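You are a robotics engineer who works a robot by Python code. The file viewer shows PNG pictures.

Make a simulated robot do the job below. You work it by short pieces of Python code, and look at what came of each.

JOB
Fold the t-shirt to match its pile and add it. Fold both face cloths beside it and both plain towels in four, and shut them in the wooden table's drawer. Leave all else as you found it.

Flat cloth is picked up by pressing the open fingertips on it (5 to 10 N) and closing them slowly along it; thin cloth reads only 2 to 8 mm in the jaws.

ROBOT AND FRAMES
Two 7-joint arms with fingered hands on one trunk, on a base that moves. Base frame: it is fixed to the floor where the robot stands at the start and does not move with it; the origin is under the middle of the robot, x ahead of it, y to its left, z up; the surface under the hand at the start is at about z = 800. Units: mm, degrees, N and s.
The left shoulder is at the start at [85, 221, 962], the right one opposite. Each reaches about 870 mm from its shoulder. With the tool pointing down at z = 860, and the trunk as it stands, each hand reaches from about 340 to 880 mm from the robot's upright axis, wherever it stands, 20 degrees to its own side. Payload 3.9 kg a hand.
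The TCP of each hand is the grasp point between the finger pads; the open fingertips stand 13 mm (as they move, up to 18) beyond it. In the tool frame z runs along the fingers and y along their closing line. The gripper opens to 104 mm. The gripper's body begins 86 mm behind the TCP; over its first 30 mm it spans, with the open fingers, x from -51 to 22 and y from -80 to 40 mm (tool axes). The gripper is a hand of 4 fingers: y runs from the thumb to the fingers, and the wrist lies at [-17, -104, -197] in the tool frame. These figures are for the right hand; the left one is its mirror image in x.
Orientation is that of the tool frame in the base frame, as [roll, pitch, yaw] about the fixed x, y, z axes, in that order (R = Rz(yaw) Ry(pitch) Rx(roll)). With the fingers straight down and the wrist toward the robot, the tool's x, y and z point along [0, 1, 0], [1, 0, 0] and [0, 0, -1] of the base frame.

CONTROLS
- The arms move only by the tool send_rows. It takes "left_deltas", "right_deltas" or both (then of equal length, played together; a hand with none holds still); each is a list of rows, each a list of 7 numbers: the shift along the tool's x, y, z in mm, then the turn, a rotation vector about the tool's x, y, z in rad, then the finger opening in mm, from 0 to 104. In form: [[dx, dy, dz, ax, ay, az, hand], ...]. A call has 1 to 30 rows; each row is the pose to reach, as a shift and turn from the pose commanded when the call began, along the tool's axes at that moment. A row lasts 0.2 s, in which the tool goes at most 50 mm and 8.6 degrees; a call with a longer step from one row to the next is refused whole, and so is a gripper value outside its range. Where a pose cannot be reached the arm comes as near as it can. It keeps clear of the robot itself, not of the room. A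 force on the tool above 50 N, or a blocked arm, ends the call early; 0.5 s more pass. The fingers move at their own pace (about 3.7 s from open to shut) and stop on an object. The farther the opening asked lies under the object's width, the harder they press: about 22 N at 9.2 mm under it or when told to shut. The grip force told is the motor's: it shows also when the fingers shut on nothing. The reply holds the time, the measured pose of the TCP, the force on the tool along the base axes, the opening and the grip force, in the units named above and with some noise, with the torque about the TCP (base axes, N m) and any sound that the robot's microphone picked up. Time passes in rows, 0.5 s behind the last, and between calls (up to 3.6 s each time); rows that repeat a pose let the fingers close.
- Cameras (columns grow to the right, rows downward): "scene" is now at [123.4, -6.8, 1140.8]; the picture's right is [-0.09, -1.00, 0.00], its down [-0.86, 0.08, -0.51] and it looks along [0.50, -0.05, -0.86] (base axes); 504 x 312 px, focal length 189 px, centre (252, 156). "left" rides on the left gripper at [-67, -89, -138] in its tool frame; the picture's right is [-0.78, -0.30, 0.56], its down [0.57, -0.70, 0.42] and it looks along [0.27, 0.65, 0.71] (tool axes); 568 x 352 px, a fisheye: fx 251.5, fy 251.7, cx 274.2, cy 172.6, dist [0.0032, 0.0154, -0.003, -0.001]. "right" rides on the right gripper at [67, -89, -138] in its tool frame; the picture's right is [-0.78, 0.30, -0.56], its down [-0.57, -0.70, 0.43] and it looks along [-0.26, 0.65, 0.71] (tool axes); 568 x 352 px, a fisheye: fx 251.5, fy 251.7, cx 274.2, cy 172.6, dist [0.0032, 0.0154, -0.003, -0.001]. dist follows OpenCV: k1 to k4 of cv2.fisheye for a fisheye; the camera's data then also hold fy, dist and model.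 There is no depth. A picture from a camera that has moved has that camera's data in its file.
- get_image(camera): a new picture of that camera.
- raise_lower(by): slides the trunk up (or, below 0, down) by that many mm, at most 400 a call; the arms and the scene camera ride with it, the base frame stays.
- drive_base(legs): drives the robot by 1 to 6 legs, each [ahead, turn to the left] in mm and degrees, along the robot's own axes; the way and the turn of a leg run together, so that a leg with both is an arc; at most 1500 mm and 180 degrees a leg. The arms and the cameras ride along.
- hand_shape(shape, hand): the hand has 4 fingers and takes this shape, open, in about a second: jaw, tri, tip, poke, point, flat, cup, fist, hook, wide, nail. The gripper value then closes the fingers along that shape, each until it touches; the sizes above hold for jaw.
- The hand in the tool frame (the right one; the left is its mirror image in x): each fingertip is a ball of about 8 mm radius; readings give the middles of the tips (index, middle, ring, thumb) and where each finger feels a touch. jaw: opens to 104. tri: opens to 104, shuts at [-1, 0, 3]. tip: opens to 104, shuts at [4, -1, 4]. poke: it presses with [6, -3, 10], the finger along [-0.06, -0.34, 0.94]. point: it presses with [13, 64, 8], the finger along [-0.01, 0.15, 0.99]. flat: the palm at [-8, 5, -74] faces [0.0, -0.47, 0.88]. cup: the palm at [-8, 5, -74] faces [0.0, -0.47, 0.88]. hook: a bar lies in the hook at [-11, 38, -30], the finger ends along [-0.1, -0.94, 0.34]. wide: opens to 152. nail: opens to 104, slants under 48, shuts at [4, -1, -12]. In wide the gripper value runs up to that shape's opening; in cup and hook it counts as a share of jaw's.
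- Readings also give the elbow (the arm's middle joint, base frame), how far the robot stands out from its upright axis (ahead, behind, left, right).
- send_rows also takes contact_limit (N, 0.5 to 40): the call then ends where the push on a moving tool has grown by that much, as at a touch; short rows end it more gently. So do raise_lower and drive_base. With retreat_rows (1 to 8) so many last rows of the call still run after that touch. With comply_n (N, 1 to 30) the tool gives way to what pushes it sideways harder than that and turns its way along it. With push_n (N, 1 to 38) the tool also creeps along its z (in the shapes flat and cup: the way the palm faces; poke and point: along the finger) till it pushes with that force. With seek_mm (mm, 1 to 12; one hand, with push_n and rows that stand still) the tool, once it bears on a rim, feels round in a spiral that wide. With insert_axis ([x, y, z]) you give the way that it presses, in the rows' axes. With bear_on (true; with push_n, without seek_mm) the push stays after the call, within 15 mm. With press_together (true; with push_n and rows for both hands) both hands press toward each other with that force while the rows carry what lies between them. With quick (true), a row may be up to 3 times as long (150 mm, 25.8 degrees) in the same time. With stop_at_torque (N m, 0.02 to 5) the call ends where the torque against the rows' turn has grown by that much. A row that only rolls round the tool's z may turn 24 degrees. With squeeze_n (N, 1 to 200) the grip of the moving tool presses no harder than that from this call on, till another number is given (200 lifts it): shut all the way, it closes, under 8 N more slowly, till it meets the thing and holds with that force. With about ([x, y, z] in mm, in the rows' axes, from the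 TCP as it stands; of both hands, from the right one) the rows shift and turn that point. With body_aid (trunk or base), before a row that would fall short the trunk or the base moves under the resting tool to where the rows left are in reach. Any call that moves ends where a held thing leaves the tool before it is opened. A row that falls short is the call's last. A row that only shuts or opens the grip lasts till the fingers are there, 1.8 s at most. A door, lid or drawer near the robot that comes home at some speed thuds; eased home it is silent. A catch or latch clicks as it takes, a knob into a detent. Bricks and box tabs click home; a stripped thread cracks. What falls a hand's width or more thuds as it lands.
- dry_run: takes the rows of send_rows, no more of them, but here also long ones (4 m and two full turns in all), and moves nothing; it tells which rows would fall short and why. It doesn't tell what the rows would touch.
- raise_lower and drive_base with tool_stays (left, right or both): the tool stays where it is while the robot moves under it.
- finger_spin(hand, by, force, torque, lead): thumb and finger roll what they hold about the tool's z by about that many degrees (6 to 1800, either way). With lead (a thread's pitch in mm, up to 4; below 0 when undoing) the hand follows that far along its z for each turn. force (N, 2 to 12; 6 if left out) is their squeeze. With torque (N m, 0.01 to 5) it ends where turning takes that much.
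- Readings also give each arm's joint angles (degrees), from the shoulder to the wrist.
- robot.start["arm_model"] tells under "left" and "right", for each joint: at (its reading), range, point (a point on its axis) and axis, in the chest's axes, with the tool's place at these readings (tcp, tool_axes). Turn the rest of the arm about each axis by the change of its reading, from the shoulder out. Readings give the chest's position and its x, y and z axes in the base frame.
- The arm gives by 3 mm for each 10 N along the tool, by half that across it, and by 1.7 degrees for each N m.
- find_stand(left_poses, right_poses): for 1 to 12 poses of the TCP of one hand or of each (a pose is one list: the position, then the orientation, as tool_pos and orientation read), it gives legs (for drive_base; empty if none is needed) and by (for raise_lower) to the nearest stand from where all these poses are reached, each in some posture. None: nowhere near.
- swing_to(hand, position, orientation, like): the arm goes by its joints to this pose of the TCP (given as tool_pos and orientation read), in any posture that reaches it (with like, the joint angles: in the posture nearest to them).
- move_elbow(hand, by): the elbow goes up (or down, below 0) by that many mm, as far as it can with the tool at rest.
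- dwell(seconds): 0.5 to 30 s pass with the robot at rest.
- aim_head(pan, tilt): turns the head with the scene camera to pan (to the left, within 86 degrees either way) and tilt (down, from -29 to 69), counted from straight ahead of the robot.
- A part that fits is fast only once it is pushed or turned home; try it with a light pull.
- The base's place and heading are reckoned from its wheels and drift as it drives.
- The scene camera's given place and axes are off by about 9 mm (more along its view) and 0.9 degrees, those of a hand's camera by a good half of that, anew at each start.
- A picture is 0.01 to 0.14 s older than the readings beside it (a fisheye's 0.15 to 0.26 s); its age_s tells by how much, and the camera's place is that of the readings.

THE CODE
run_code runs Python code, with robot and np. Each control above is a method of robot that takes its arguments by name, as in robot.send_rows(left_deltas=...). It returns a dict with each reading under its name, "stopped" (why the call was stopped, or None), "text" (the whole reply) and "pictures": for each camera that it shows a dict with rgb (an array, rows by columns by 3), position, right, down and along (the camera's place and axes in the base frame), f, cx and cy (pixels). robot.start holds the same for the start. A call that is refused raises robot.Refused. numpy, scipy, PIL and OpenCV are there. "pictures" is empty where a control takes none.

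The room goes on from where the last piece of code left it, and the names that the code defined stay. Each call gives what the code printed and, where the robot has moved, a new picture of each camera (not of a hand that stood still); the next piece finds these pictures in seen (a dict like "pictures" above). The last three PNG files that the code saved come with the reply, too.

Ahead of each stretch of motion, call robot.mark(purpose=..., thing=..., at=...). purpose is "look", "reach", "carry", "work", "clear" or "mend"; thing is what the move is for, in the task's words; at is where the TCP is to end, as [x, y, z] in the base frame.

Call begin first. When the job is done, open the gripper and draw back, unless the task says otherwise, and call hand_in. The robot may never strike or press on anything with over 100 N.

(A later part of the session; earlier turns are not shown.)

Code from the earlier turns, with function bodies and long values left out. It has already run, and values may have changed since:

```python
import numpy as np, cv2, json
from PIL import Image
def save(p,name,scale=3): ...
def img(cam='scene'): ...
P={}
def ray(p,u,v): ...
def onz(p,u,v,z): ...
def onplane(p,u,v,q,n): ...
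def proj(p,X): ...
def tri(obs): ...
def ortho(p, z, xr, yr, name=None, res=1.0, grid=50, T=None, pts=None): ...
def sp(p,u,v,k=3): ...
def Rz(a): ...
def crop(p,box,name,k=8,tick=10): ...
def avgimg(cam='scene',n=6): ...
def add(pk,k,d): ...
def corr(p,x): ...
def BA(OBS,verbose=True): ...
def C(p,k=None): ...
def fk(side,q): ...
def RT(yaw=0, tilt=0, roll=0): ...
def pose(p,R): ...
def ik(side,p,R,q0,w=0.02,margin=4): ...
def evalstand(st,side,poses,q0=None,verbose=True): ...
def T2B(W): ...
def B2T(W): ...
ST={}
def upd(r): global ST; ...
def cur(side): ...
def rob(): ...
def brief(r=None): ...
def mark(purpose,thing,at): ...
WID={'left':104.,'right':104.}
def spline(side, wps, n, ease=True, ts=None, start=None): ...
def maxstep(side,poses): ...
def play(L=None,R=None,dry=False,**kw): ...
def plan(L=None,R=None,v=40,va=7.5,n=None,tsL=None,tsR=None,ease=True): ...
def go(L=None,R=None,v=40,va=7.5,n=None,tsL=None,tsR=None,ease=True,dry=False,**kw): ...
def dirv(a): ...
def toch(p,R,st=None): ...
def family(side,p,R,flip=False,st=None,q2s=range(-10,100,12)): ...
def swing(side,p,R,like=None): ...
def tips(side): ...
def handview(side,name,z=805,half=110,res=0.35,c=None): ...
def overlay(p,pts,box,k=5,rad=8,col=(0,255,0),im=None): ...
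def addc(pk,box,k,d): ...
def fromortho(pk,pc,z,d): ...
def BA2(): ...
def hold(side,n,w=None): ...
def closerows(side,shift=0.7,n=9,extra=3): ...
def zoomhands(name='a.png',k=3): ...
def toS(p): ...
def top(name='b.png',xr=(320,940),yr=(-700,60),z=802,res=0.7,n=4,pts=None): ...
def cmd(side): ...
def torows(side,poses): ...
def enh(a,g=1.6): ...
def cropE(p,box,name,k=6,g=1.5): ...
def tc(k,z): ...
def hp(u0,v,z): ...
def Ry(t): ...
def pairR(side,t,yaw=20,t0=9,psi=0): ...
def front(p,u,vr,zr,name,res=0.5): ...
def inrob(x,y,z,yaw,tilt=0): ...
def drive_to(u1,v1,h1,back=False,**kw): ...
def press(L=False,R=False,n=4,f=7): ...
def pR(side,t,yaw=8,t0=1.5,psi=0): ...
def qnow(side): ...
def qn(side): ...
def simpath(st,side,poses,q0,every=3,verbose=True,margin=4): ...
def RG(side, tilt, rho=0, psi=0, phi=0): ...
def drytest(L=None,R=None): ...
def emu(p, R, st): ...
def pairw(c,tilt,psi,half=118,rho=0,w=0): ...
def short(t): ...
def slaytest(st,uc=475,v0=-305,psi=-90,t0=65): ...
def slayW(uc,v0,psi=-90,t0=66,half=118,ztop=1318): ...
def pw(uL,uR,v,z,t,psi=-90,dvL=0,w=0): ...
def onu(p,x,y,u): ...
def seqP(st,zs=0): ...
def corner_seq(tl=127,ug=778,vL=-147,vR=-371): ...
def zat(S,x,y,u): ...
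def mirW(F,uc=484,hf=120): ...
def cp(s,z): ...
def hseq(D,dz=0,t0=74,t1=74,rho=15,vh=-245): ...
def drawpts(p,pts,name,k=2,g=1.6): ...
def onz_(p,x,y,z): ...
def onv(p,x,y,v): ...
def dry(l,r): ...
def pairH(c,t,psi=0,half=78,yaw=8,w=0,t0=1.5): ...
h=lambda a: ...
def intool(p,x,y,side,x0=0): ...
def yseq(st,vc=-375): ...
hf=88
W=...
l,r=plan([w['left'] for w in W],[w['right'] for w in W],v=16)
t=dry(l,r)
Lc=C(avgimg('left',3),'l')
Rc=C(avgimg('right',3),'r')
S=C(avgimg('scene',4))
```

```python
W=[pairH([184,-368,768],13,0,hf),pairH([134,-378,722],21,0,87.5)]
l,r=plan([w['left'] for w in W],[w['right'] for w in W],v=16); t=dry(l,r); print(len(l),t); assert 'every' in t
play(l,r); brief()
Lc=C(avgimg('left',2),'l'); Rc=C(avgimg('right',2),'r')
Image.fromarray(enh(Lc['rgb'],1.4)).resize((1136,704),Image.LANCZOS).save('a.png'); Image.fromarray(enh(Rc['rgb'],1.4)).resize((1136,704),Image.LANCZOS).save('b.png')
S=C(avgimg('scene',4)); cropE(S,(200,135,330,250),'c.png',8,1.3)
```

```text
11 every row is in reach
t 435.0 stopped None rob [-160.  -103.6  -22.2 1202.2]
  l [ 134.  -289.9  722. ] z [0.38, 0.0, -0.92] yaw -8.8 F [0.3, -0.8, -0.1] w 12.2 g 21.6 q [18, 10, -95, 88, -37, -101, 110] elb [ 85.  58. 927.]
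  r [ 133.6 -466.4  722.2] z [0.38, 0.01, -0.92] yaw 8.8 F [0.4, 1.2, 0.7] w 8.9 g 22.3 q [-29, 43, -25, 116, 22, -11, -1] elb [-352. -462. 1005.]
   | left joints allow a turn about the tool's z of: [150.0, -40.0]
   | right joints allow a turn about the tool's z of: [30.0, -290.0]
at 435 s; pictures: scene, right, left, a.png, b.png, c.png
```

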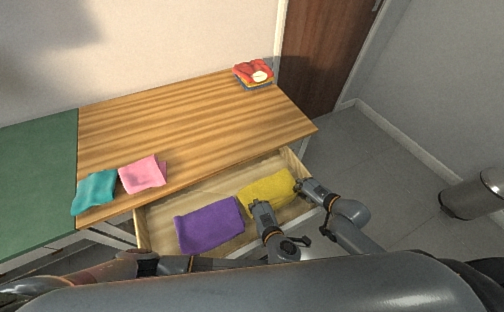

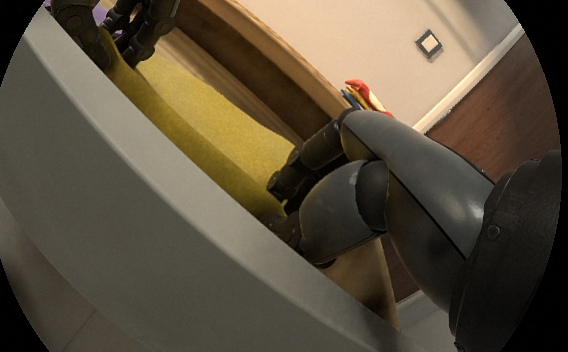

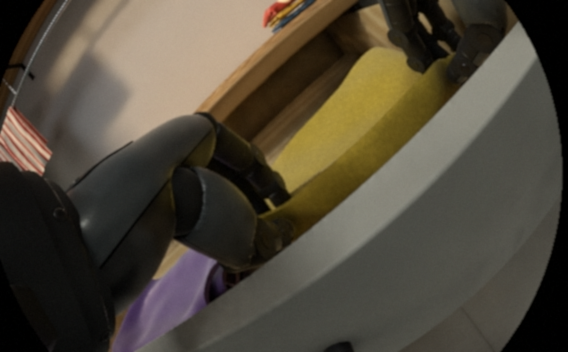

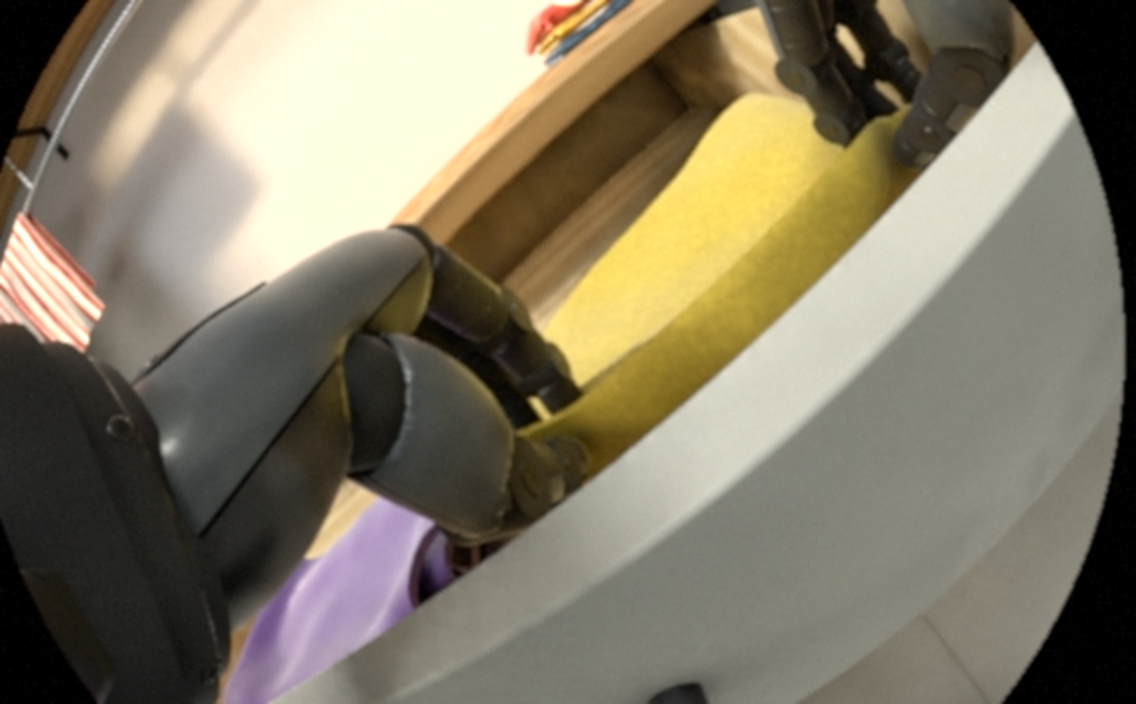

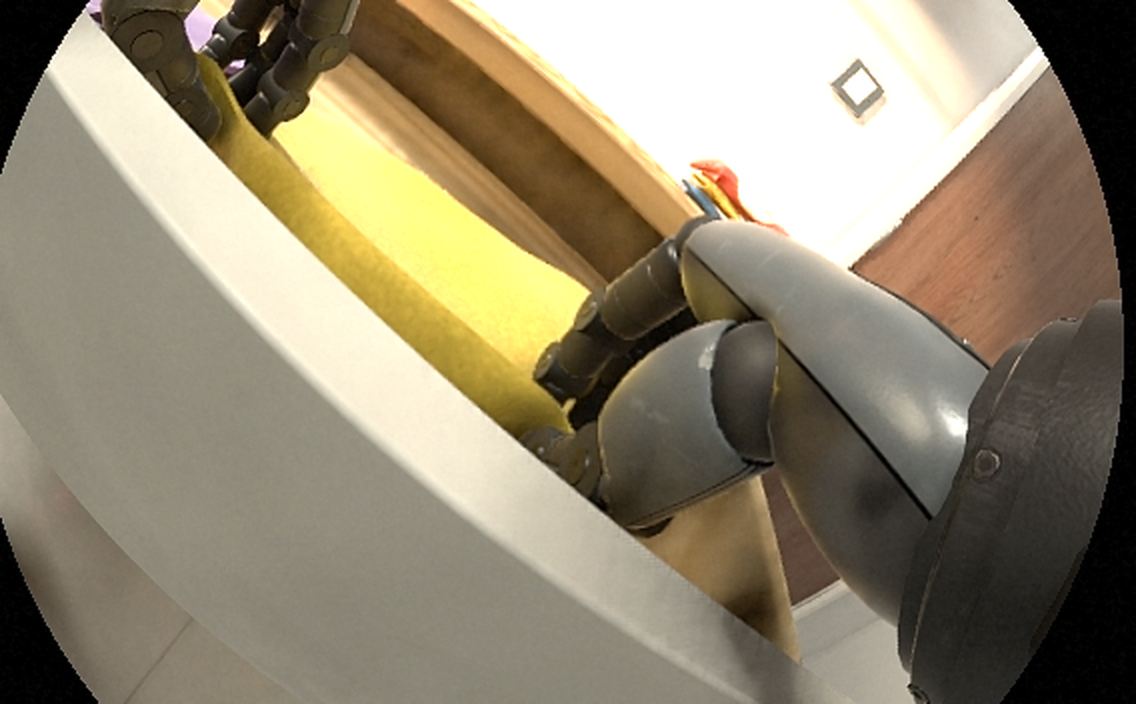

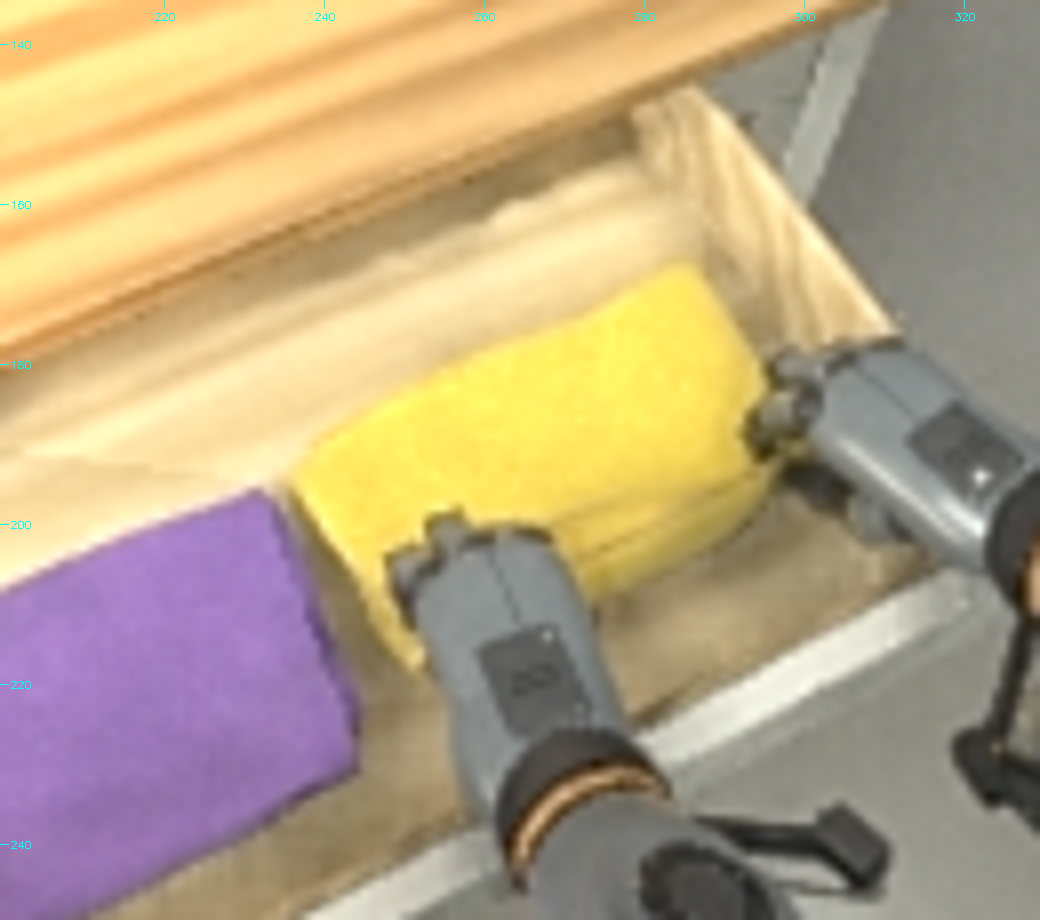

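```python
W=[pairH([131,-378,734],21,0,87.5,w=26),pairH([128,-378,753],21,0,87.5,w=31),pairH([165,-370,815],14,0,88,w=36)]
l=spline('left',[w['left'] for w in W],11,False,[.42,.68,1]); r=spline('right',[w['right'] for w in W],11,False,[.42,.68,1])
t=dry(l,r); print(t); assert 'every' in t
mark('clear','plain towels',W[-1]['left'][0])
play(l,r); brief()
Lc=C(avgimg('left',4),'l'); Rc=C(avgimg('right',4),'r'); P['iL'],P['iR']=Lc,Rc
Image.fromarray(enh(Lc['rgb'],1.4)).resize((1136,704),Image.LANCZOS).save('a.png'); Image.fromarray(enh(Rc['rgb'],1.4)).resize((1136,704),Image.LANCZOS).save('b.png')
```

```text
every row is in reach
t 437.9 stopped None rob [-160.  -103.6  -22.1 1201.9]
  l [ 165.1 -281.3  815.3] z [0.27, -0.01, -0.96] yaw -8.3 F [-0.3, 0.4, -0.3] w 34.8 g 0.0 q [16, 15, -82, 109, -35, -104, 93] elb [ 92.  84. 928.]
  r [ 165.3 -458.5  814. ] z [0.26, 0.0, -0.96] yaw 8.5 F [0.2, -0.6, -0.2] w 34.0 g 0.1 q [-24, 46, -20, 132, 23, -36, 7] elb [-333. -487. 1007.]
   | left joints allow a turn about the tool's z of: [330.0, -40.0]
   | right joints allow a turn about the tool's z of: [20.0, -270.0]
at 438 s; pictures: scene, right, left, a.png, b.png
```

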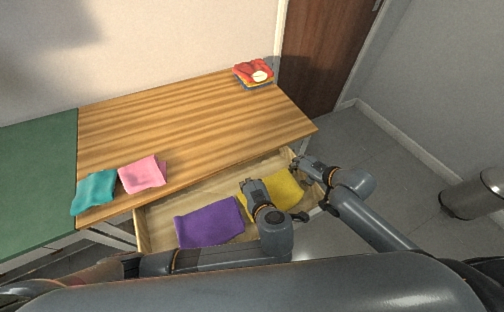

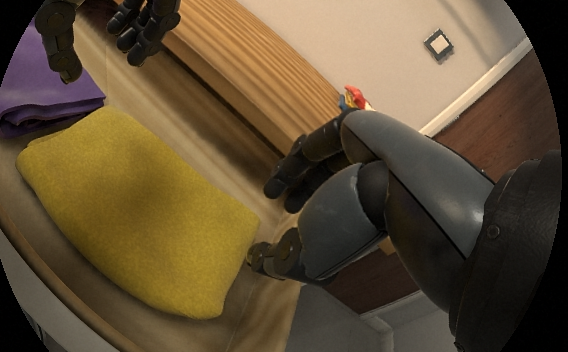

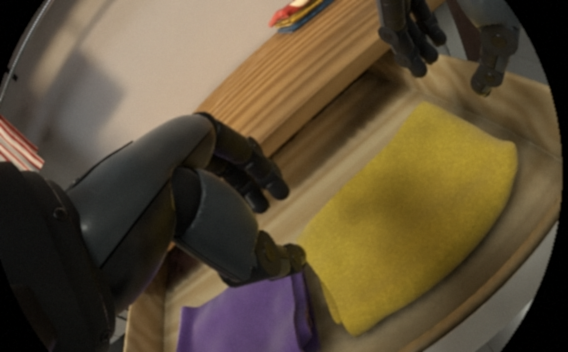

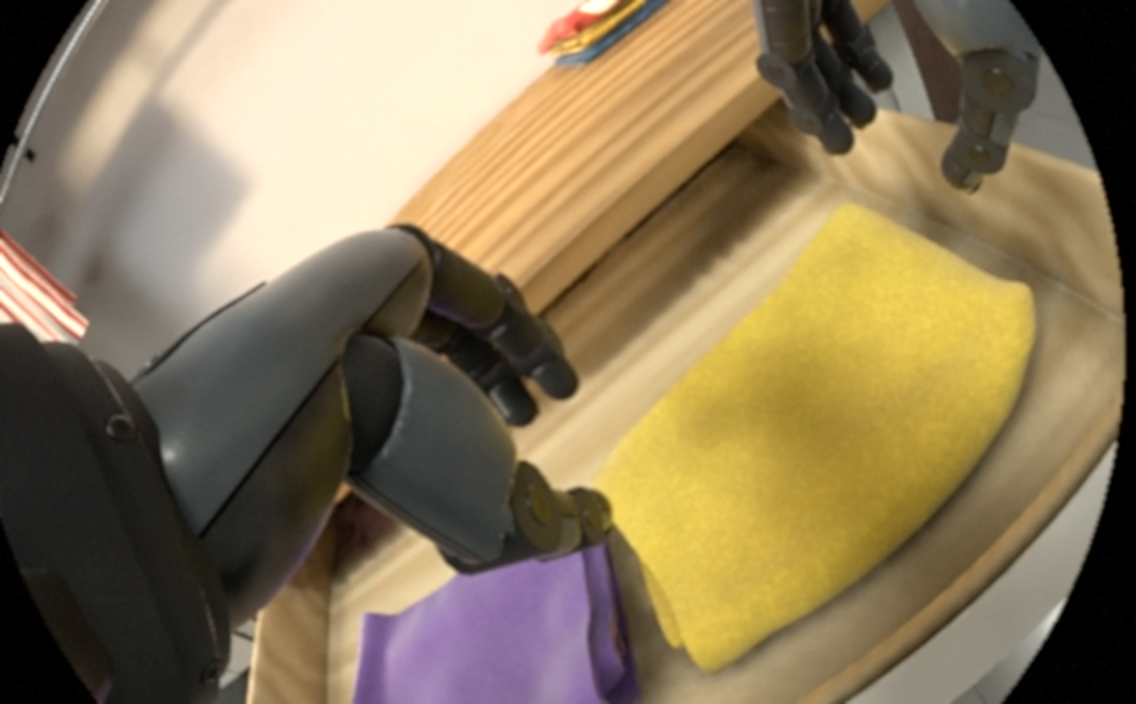

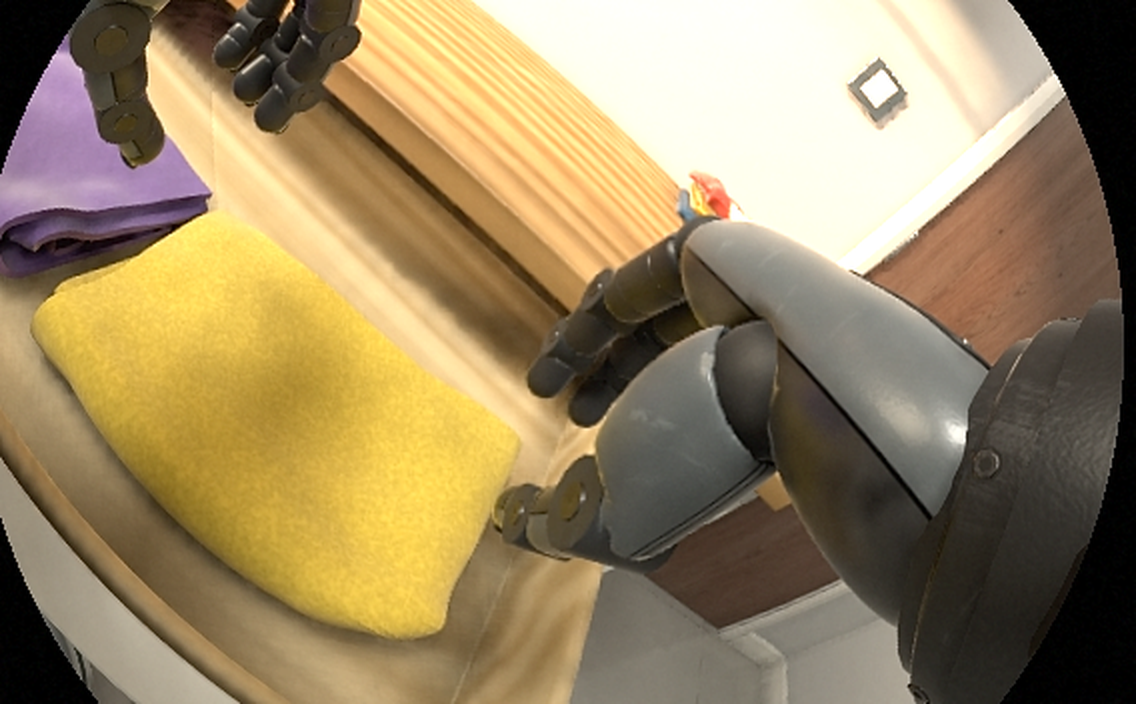

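```python
cropE(Rc,(0,85,125,155),'a.png',8,1.6)
for px in ((2,240),(45,209),(100,208),(150,203),(207,195),(15,276),(100,262),(185,226)):
    print(px,onv(Rc,h(px[0]),h(px[1]),-218).round(),onv(Rc,h(px[0]),h(px[1]),-228).round())
print('back wall foot',[onz_(Rc,h(x),h(y),682).round().tolist() for x,y in ((400,172),(550,310))],onz_(Lc,h(738),h(143),682).round())
S=C(avgimg('scene',6)); a=ortho(S,705,(40,380),(-560,120),None,T=T2B,res=0.65); Image.fromarray(enh(a,1.1)).save('b.png')
a=ortho(Rc,705,(60,320),(-540,-200),None,T=T2B,res=0.65,grid=20); b=ortho(Lc,705,(60,320),(-540,-200),None,T=T2B,res=0.65,grid=20); Image.fromarray(enh(np.hstack([b,a]),1.2)).save('c.png')
```

```text
(2, 240) [ 113. -218.  720.] [ 109. -228.  730.]
(45, 209) [ 138. -218.  727.] [ 133. -228.  737.]
(100, 208) [ 174. -218.  712.] [ 167. -228.  723.]
(150, 203) [ 213. -218.  700.] [ 204. -228.  712.]
(207, 195) [ 265. -218.  687.] [ 253. -228.  700.]
(15, 276) [ 119. -218.  691.] [ 115. -228.  703.]
(100, 262) [ 179. -218.  668.] [ 172. -228.  681.]
(185, 226) [ 251. -218.  664.] [ 240. -228.  677.]
back wall foot [[483.0, -260.0, 682.0], [483.0, -467.0, 682.0]] [ 479. -533.  682.]
at 438 s; pictures: a.png, b.png, c.png
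```

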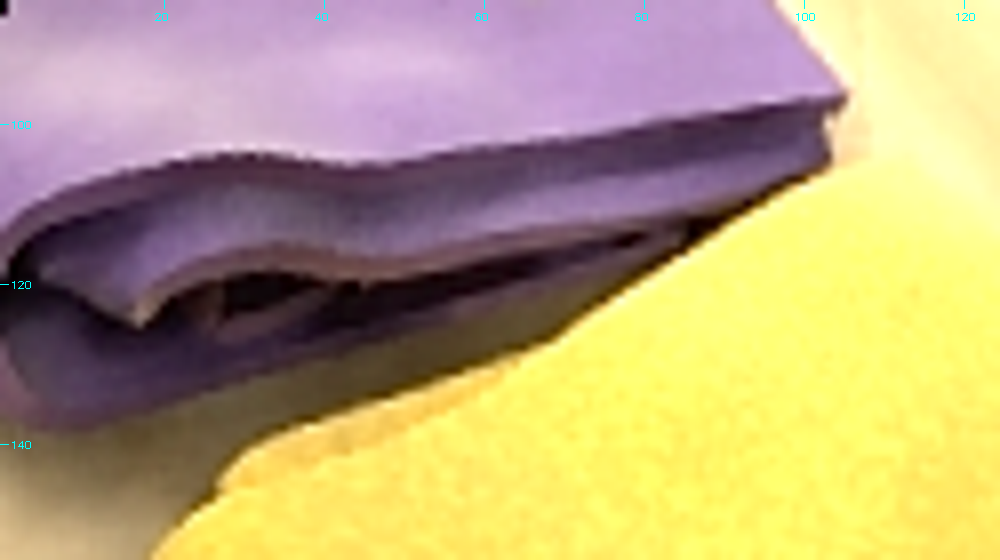

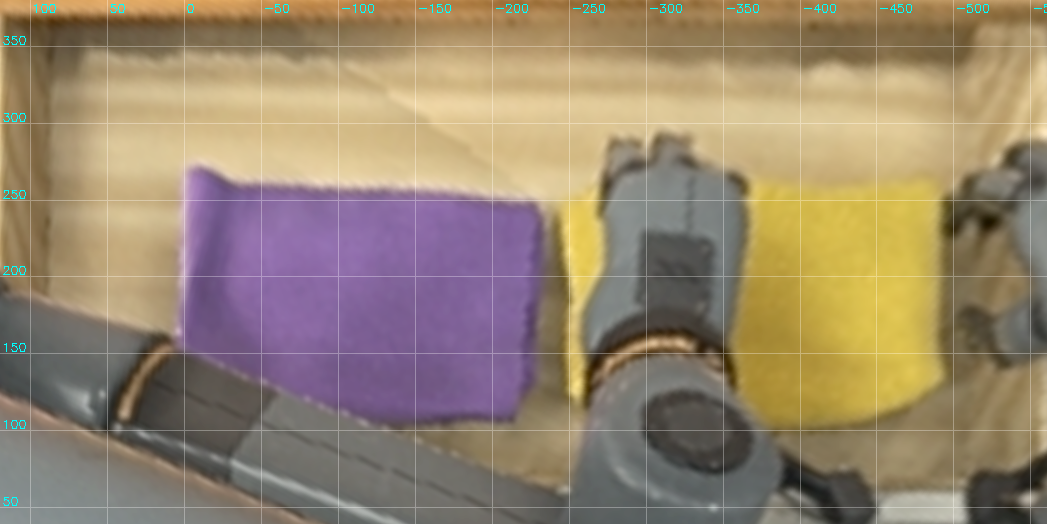

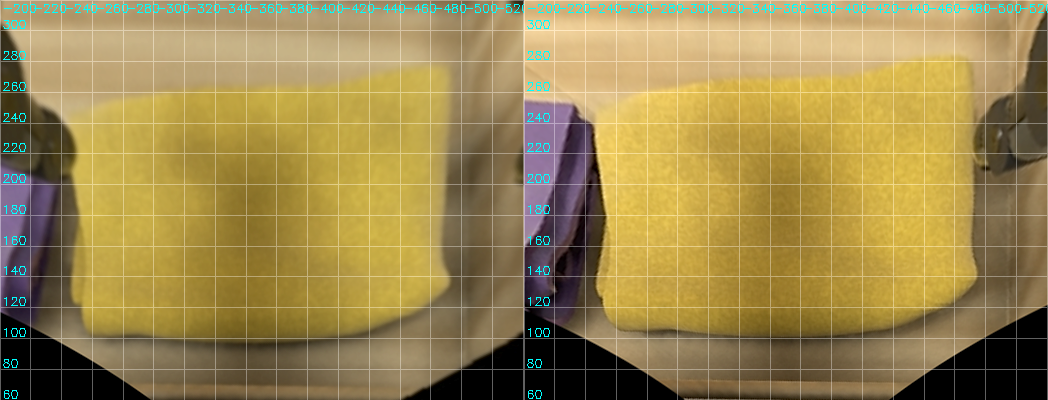

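```python
mark('mend','face cloths',(488,95,880))
upd(robot.drive_base(legs=[[0,32]]))
print(rob())
S=C(avgimg('scene',8)); P['j0']=S
ortho(S,812,(310,570),(-90,300),'a.png',T=T2B,res=0.4,grid=20)
```

```text
[-155.6 -101.5   10.6 1202. ]
at 440 s; pictures: scene, right, left, a.png
```

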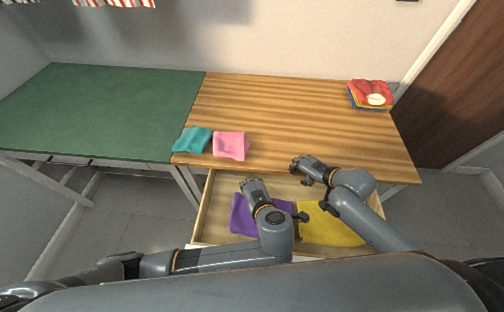

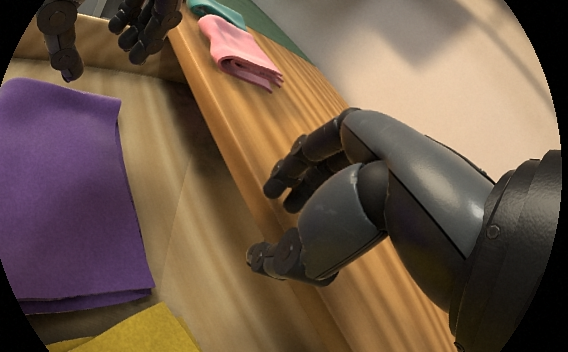

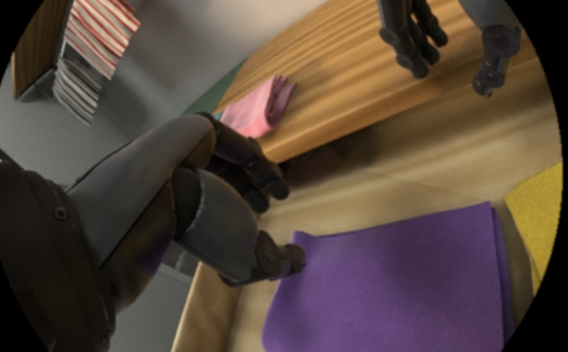

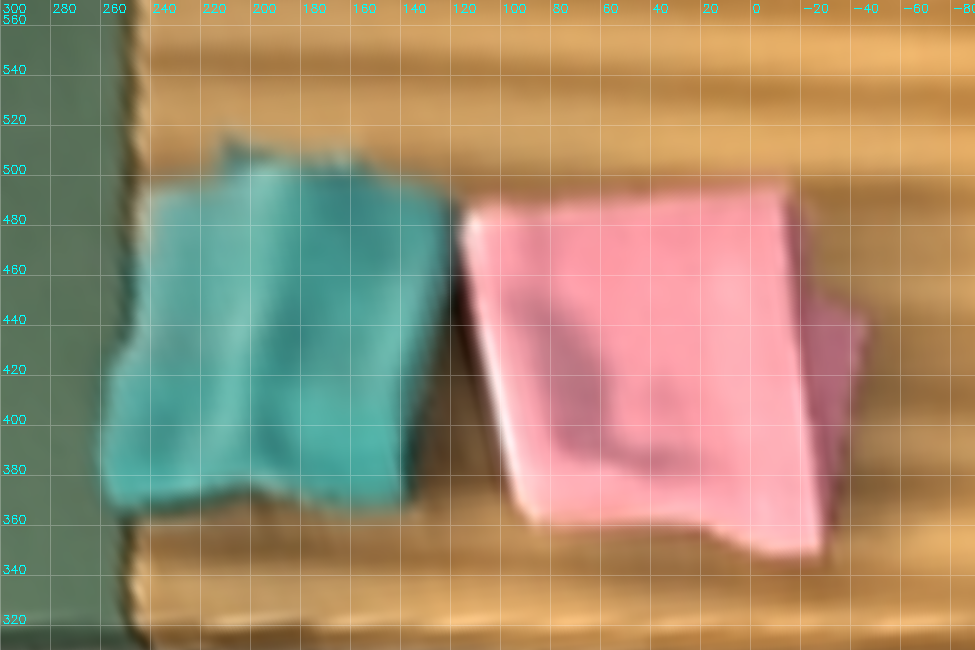

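```python
brief(); print(tips('right').round(), [l for l in ST['text'].split('\n') if 'touch' in l or 'sound' in l])
Lc=C(avgimg('left',6),'l'); Rc=C(avgimg('right',6),'r')
cropE(Rc,(180,0,300,105),'a.png',8,1.2); cropE(Lc,(205,60,310,150),'b.png',8,1.2)
```

```text
t 440.0 stopped None rob [-155.6 -101.5   10.6 1202. ]
  l [209.9 -79.6 815.7] z [0.23, 0.14, -0.96] yaw 24.3 F [-0.4, 0.3, -0.2] w 34.8 g 0.0 q [16, 15, -82, 109, -35, -104, 93] elb [-48. 188. 928.]
  r [ 305.1 -229.3  814.2] z [0.22, 0.15, -0.96] yaw 41.1 F [0.7, -0.5, -0.4] w 34.0 g 0.1 q [-24, 46, -20, 132, 23, -36, 7] elb [ -99. -521. 1007.]
[[ 319. -207.  817.]
 [ 331. -221.  817.]
 [ 345. -238.  822.]
 [ 286. -245.  805.]] []
at 440 s; pictures: a.png, b.png
```

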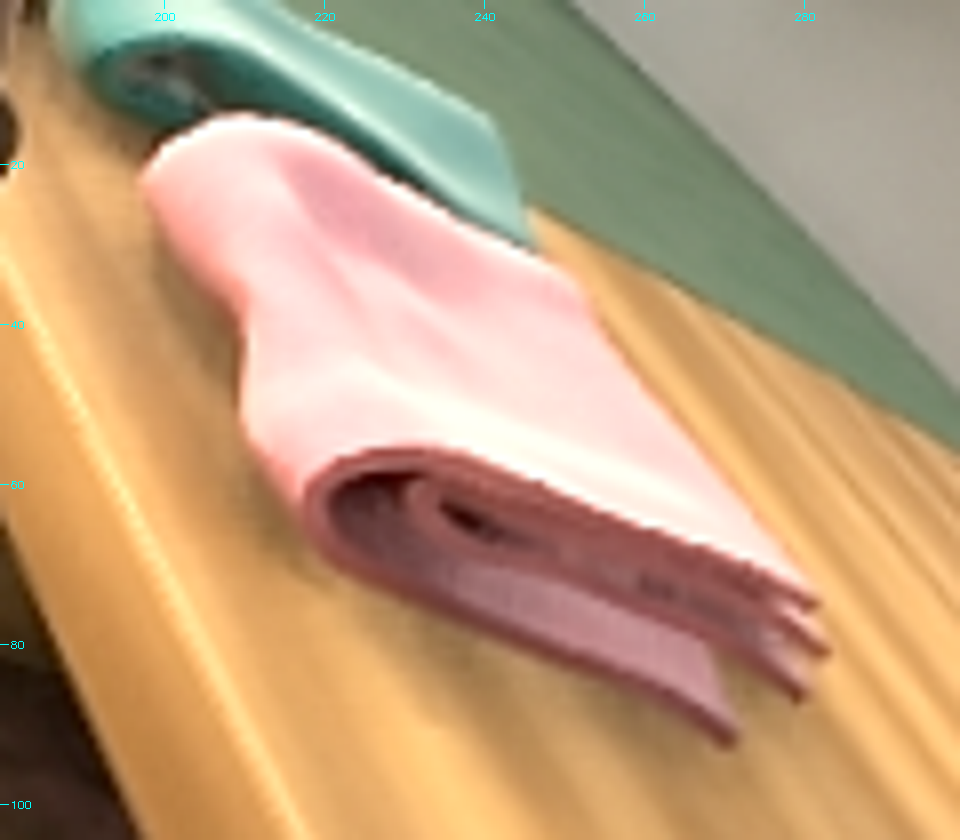

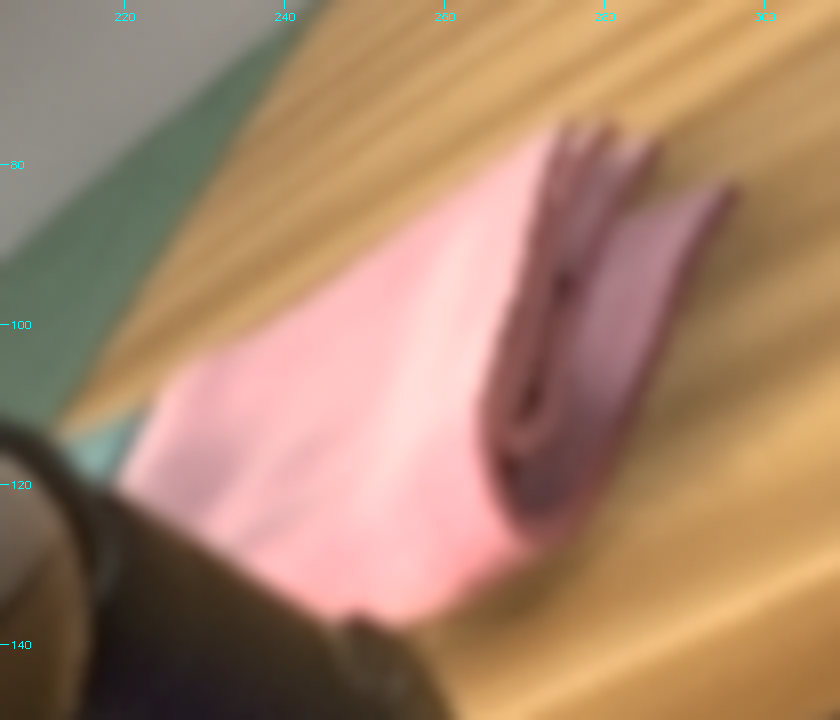

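```python
RLa=RT(11,-3); RRa=RT(45,22)
def poke_tcp(tip,R,side='right'): return np.array(tip,float)-R@np.array([6 if side=='right' else -6,-3,10.])
wl=[([300,10,880],RT(18,6),60),([427,90,872],RLa,82)]
wr=[([345,-170,872],RT(43,18),34),(poke_tcp([436,-40,862],RRa),RRa,34)]
l,r=plan(wl,wr,v=36); t=dry(l,r); print(len(l),t); assert 'every' in t
play(l,r)
upd(robot.hand_shape(shape='poke',hand='right'))
brief(); print(ST['right_fingertips'],ST['right_width'])
Lc=C(avgimg('left',4),'l'); Rc=C(avgimg('right',4),'r'); P['kL'],P['kR']=Lc,Rc
Image.fromarray(enh(Lc['rgb'],1.2)).resize((1136,704),Image.LANCZOS).save('a.png'); Image.fromarray(enh(Rc['rgb'],1.2)).resize((1136,704),Image.LANCZOS).save('b.png')
a=ortho(Lc,803,(330,540),(-80,140),None,T=T2B,res=0.42,grid=20,pts=tips('left')); b=ortho(Rc,803,(330,540),(-80,140),None,T=T2B,res=0.42,grid=20,pts=tips('right'))
Image.fromarray(enh(np.hstack([a,b]),1.1)).save('c.png')
```

```text
11 every row is in reach
t 444.7 stopped None rob [-155.6 -101.5   10.6 1201.5]
  l [427.3  90.6 872.2] z [-0.05, -0.01, -1.0] yaw 11.1 F [-0.2, 0.2, -0.1] w 83.2 g 0.1 q [34, 29, -44, 100, 17, -81, 54] elb [ 39. 263. 999.]
  r [439.5 -45.2 872.2] z [0.26, 0.26, -0.93] yaw 45.0 F [0.8, -0.5, -0.4] w 0.0 g 0.0 q [15, 27, -34, 109, 21, -45, 13] elb [  72. -404.  953.]
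[[5.9, -5.8, 1.5], [-11.2, -3.1, -40.4], [-30.0, -7.2, -51.0], [18.0, 2.7, -33.5]] 0.0
at 445 s; pictures: scene, right, left, a.png, b.png, c.png
```

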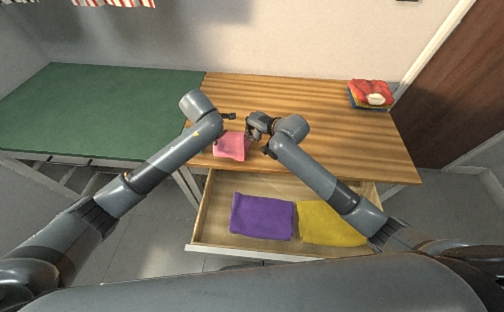

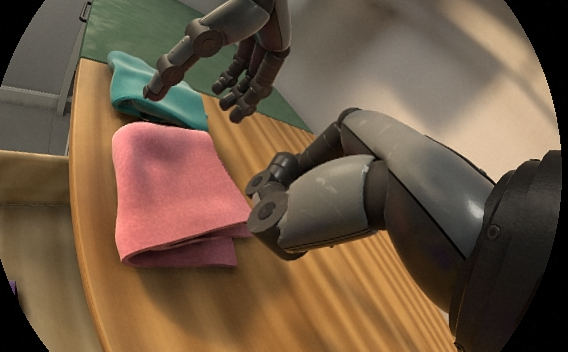

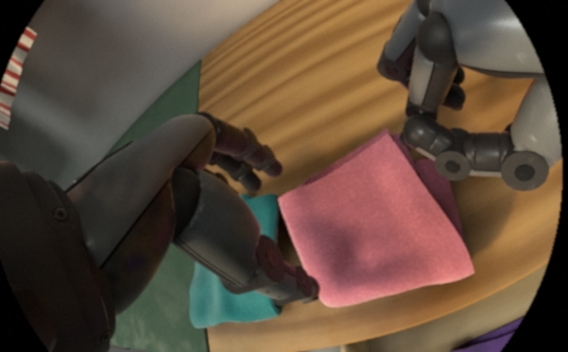

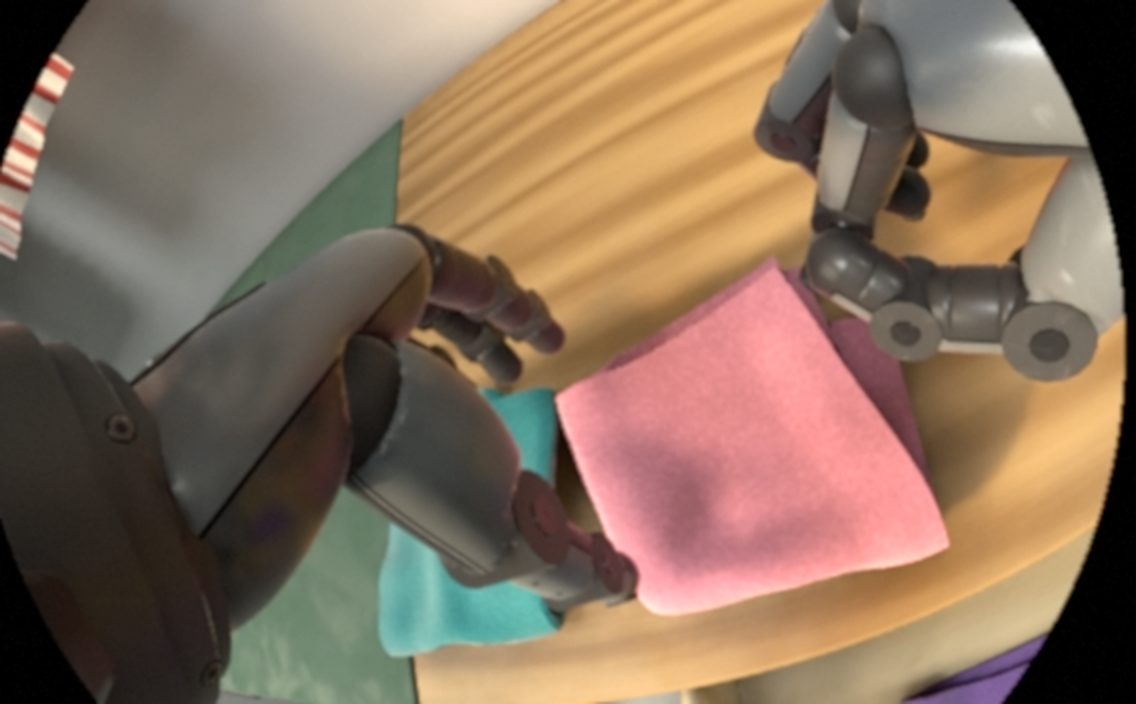

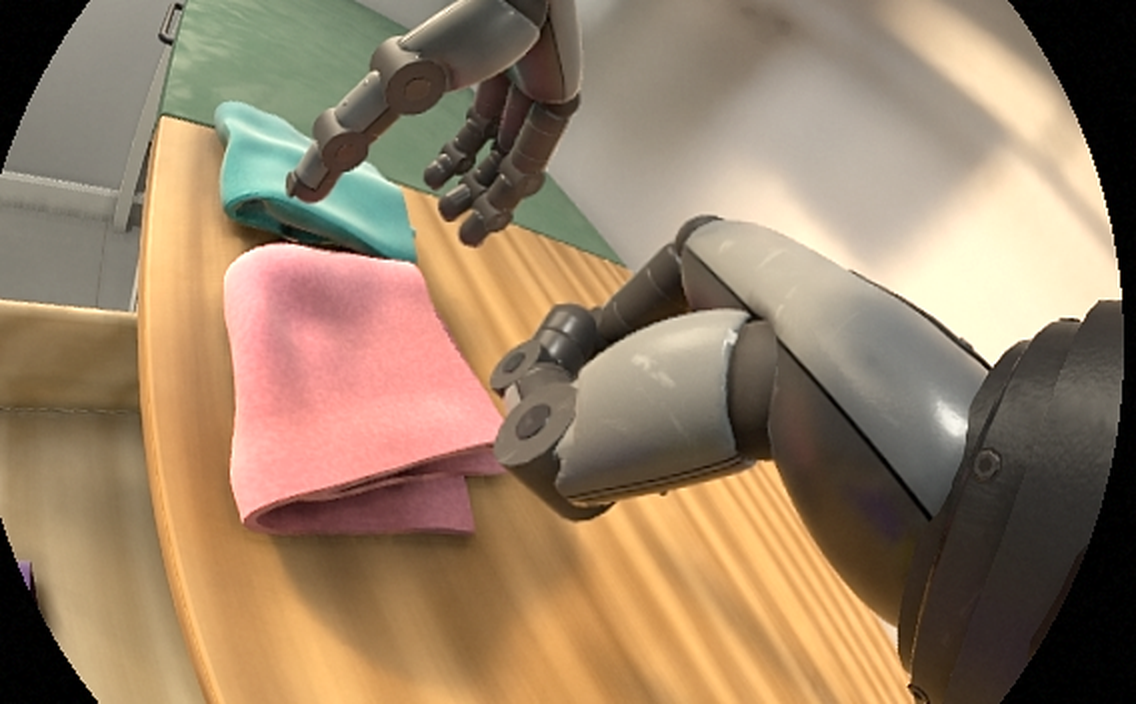

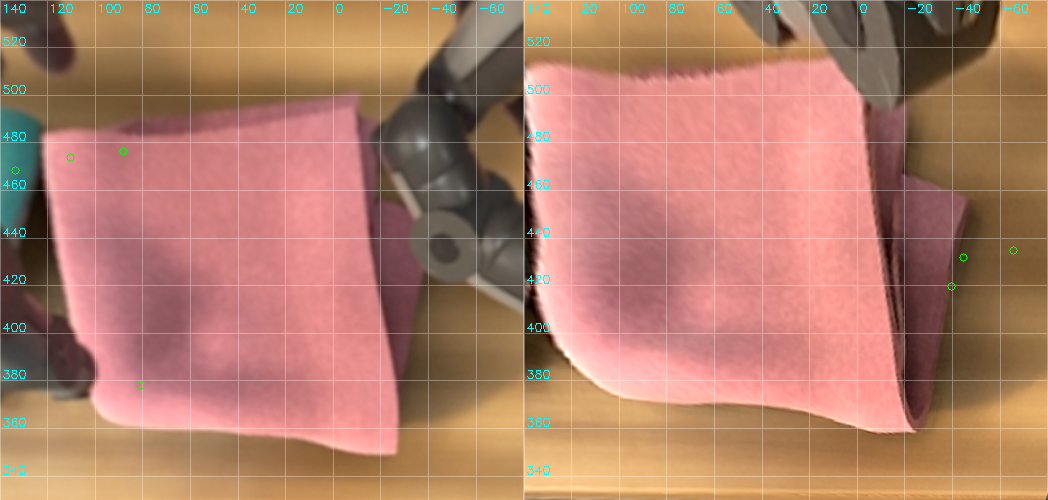

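```python
RLa=RT(17,-6); RRa=RT(45,12)
def idx_tcp(c,R): return np.array(c,float)-R@np.array([5.9,-5.8,1.5])
pLa=np.array([424,97,828.])
print((pLa+(RLa@np.array(ST['left_fingertips']).T).T).round())
mark('mend','face cloths',idx_tcp([486,-31,813],RRa))
l,r=plan([(pLa,RLa,82)],[(idx_tcp([447,-35.5,819],RRa),RRa,0)],v=18); t=dry(l,r); print(len(l),t); assert 'every' in t
WID['right']=0
play(l,r)
press(True,True,5,4); brief(); print(tips('left').round(),tips('right').round()[0],[x for x in ST['text'].split('\n') if 'touch' in x])
Lc=C(avgimg('left',2),'l'); Rc=C(avgimg('right',2),'r')
Image.fromarray(enh(Lc['rgb'],1.2)).resize((1136,704),Image.LANCZOS).save('a.png'); Image.fromarray(enh(Rc['rgb'],1.2)).resize((1136,704),Image.LANCZOS).save('b.png')
```

```text
[[473. 100. 819.]
 [468. 121. 818.]
 [460. 144. 823.]
 [376.  82. 830.]]
4 every row is in reach
t 447.5 stopped None rob [-155.6 -101.5   10.6 1201.6]
  l [423.1  97.5 823.1] z [-0.1, -0.03, -0.99] yaw 16.7 F [0.0, 0.4, 2.0] w 83.2 g 0.0 q [32, 27, -45, 94, 16, -79, 59] elb [ 33. 255. 990.]
  r [454.8 -36.7 815.2] z [0.15, 0.15, -0.98] yaw 45.0 F [0.5, -1.4, 2.9] w 0.0 g 0.1 q [22, 24, -38, 96, 24, -48, 12] elb [ 101. -379.  960.]
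   | left_mean force: [0.04, 0.24, 1.26]
   | right_mean force: [0.71, -0.63, 0.67]
   | left joints allow a turn about the tool's z of: [120.0, -100.0]
   | right joints allow a turn about the tool's z of: [60.0, -160.0]
[[472. 100. 814.]
 [467. 122. 813.]
 [460. 144. 816.]
 [375.  83. 826.]] [451. -31. 812.] []
at 448 s; pictures: scene, right, left, a.png, b.png
```

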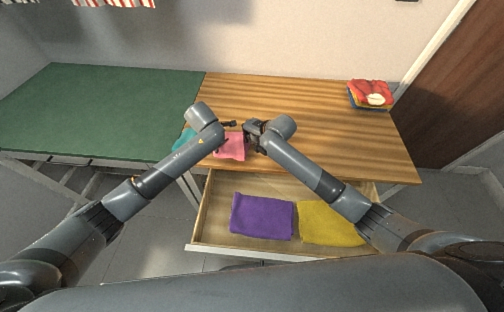

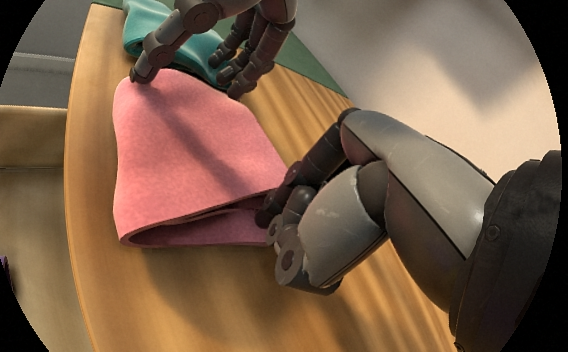

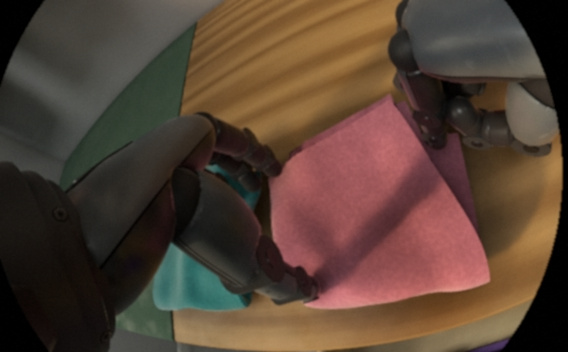

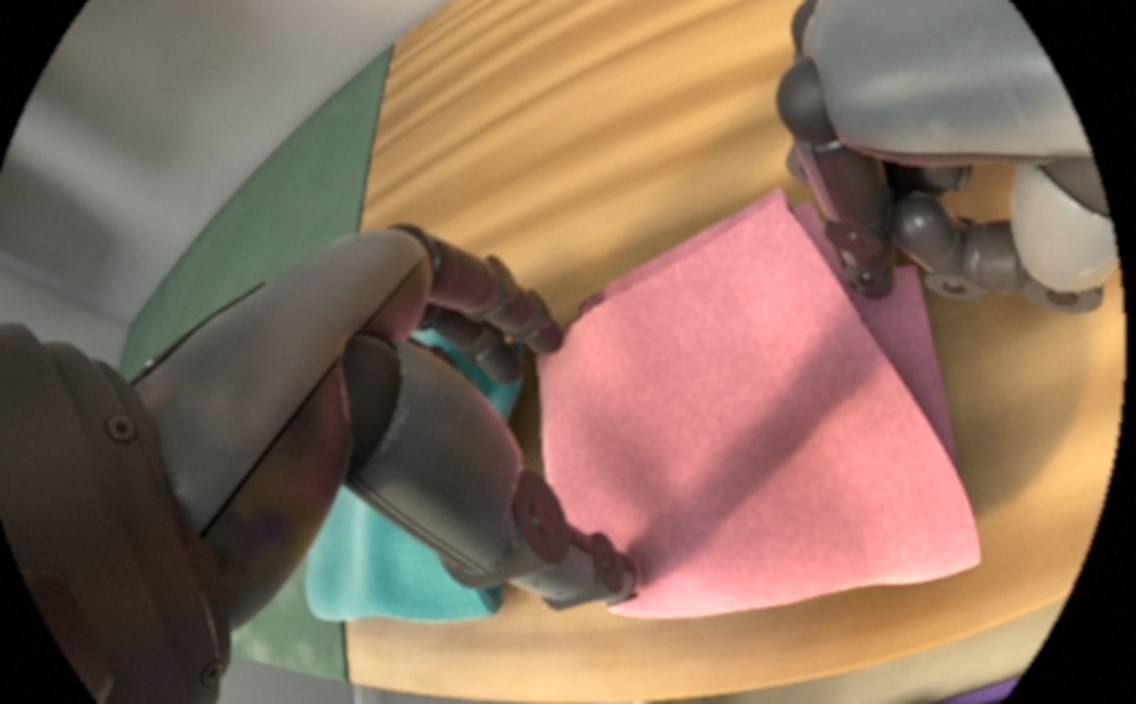

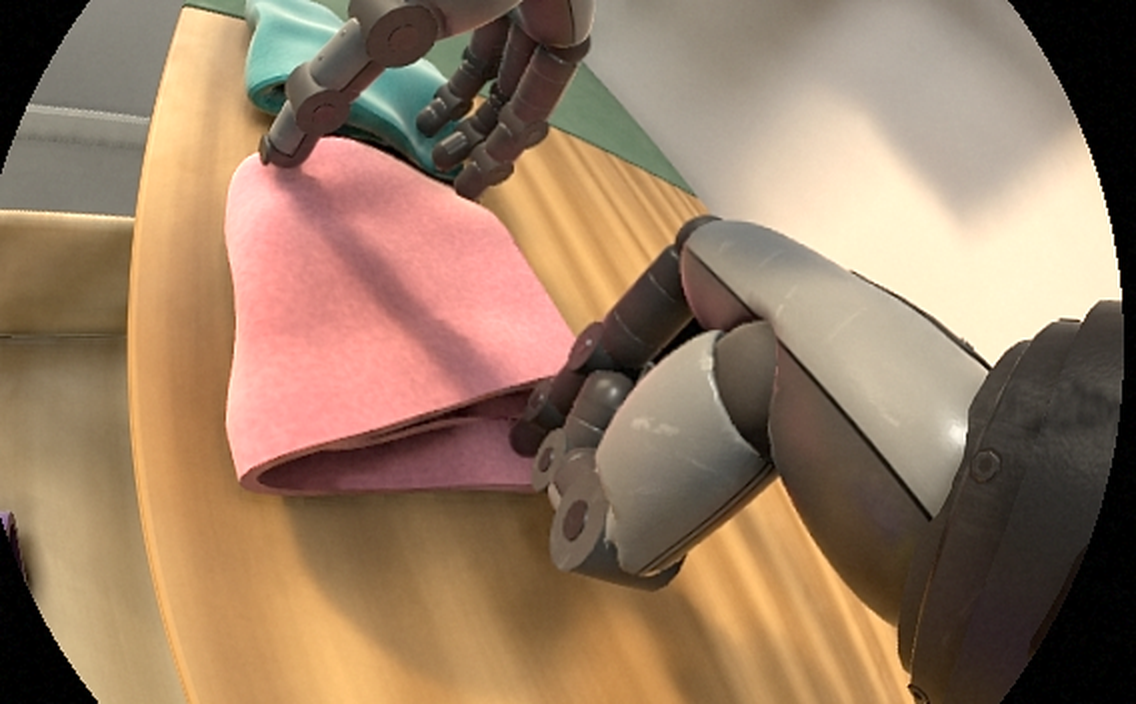

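```python
p0,R0=cur('right')
r=spline('right',[(p0+[36,1,0],R0,0)],9); l=hold('left',9,82)
play(l,r,push_n=4); brief()
Lc=C(avgimg('left',3),'l'); Rc=C(avgimg('right',3),'r')
Image.fromarray(enh(Lc['rgb'],1.2)).resize((1136,704),Image.LANCZOS).save('a.png'); Image.fromarray(enh(Rc['rgb'],1.2)).resize((1136,704),Image.LANCZOS).save('b.png')
```

```text
t 449.7 stopped None rob [-155.6 -101.5   10.6 1201.5]
  l [423.   97.5 821. ] z [-0.1, -0.03, -0.99] yaw 16.7 F [-0.3, 0.8, 3.2] w 81.8 g 0.1 q [32, 27, -46, 93, 15, -79, 59] elb [ 33. 254. 990.]
  r [489.3 -35.9 814.9] z [0.15, 0.15, -0.98] yaw 45.1 F [-0.8, -1.2, 4.4] w 0.0 g 0.1 q [27, 24, -37, 88, 28, -46, 8] elb [ 126. -366.  972.]
   | left joints allow a turn about the tool's z of: [120.0, -100.0]
   | right joints allow a turn about the tool's z of: [50.0, -90.0]
at 450 s; pictures: scene, right, a.png, b.png
```

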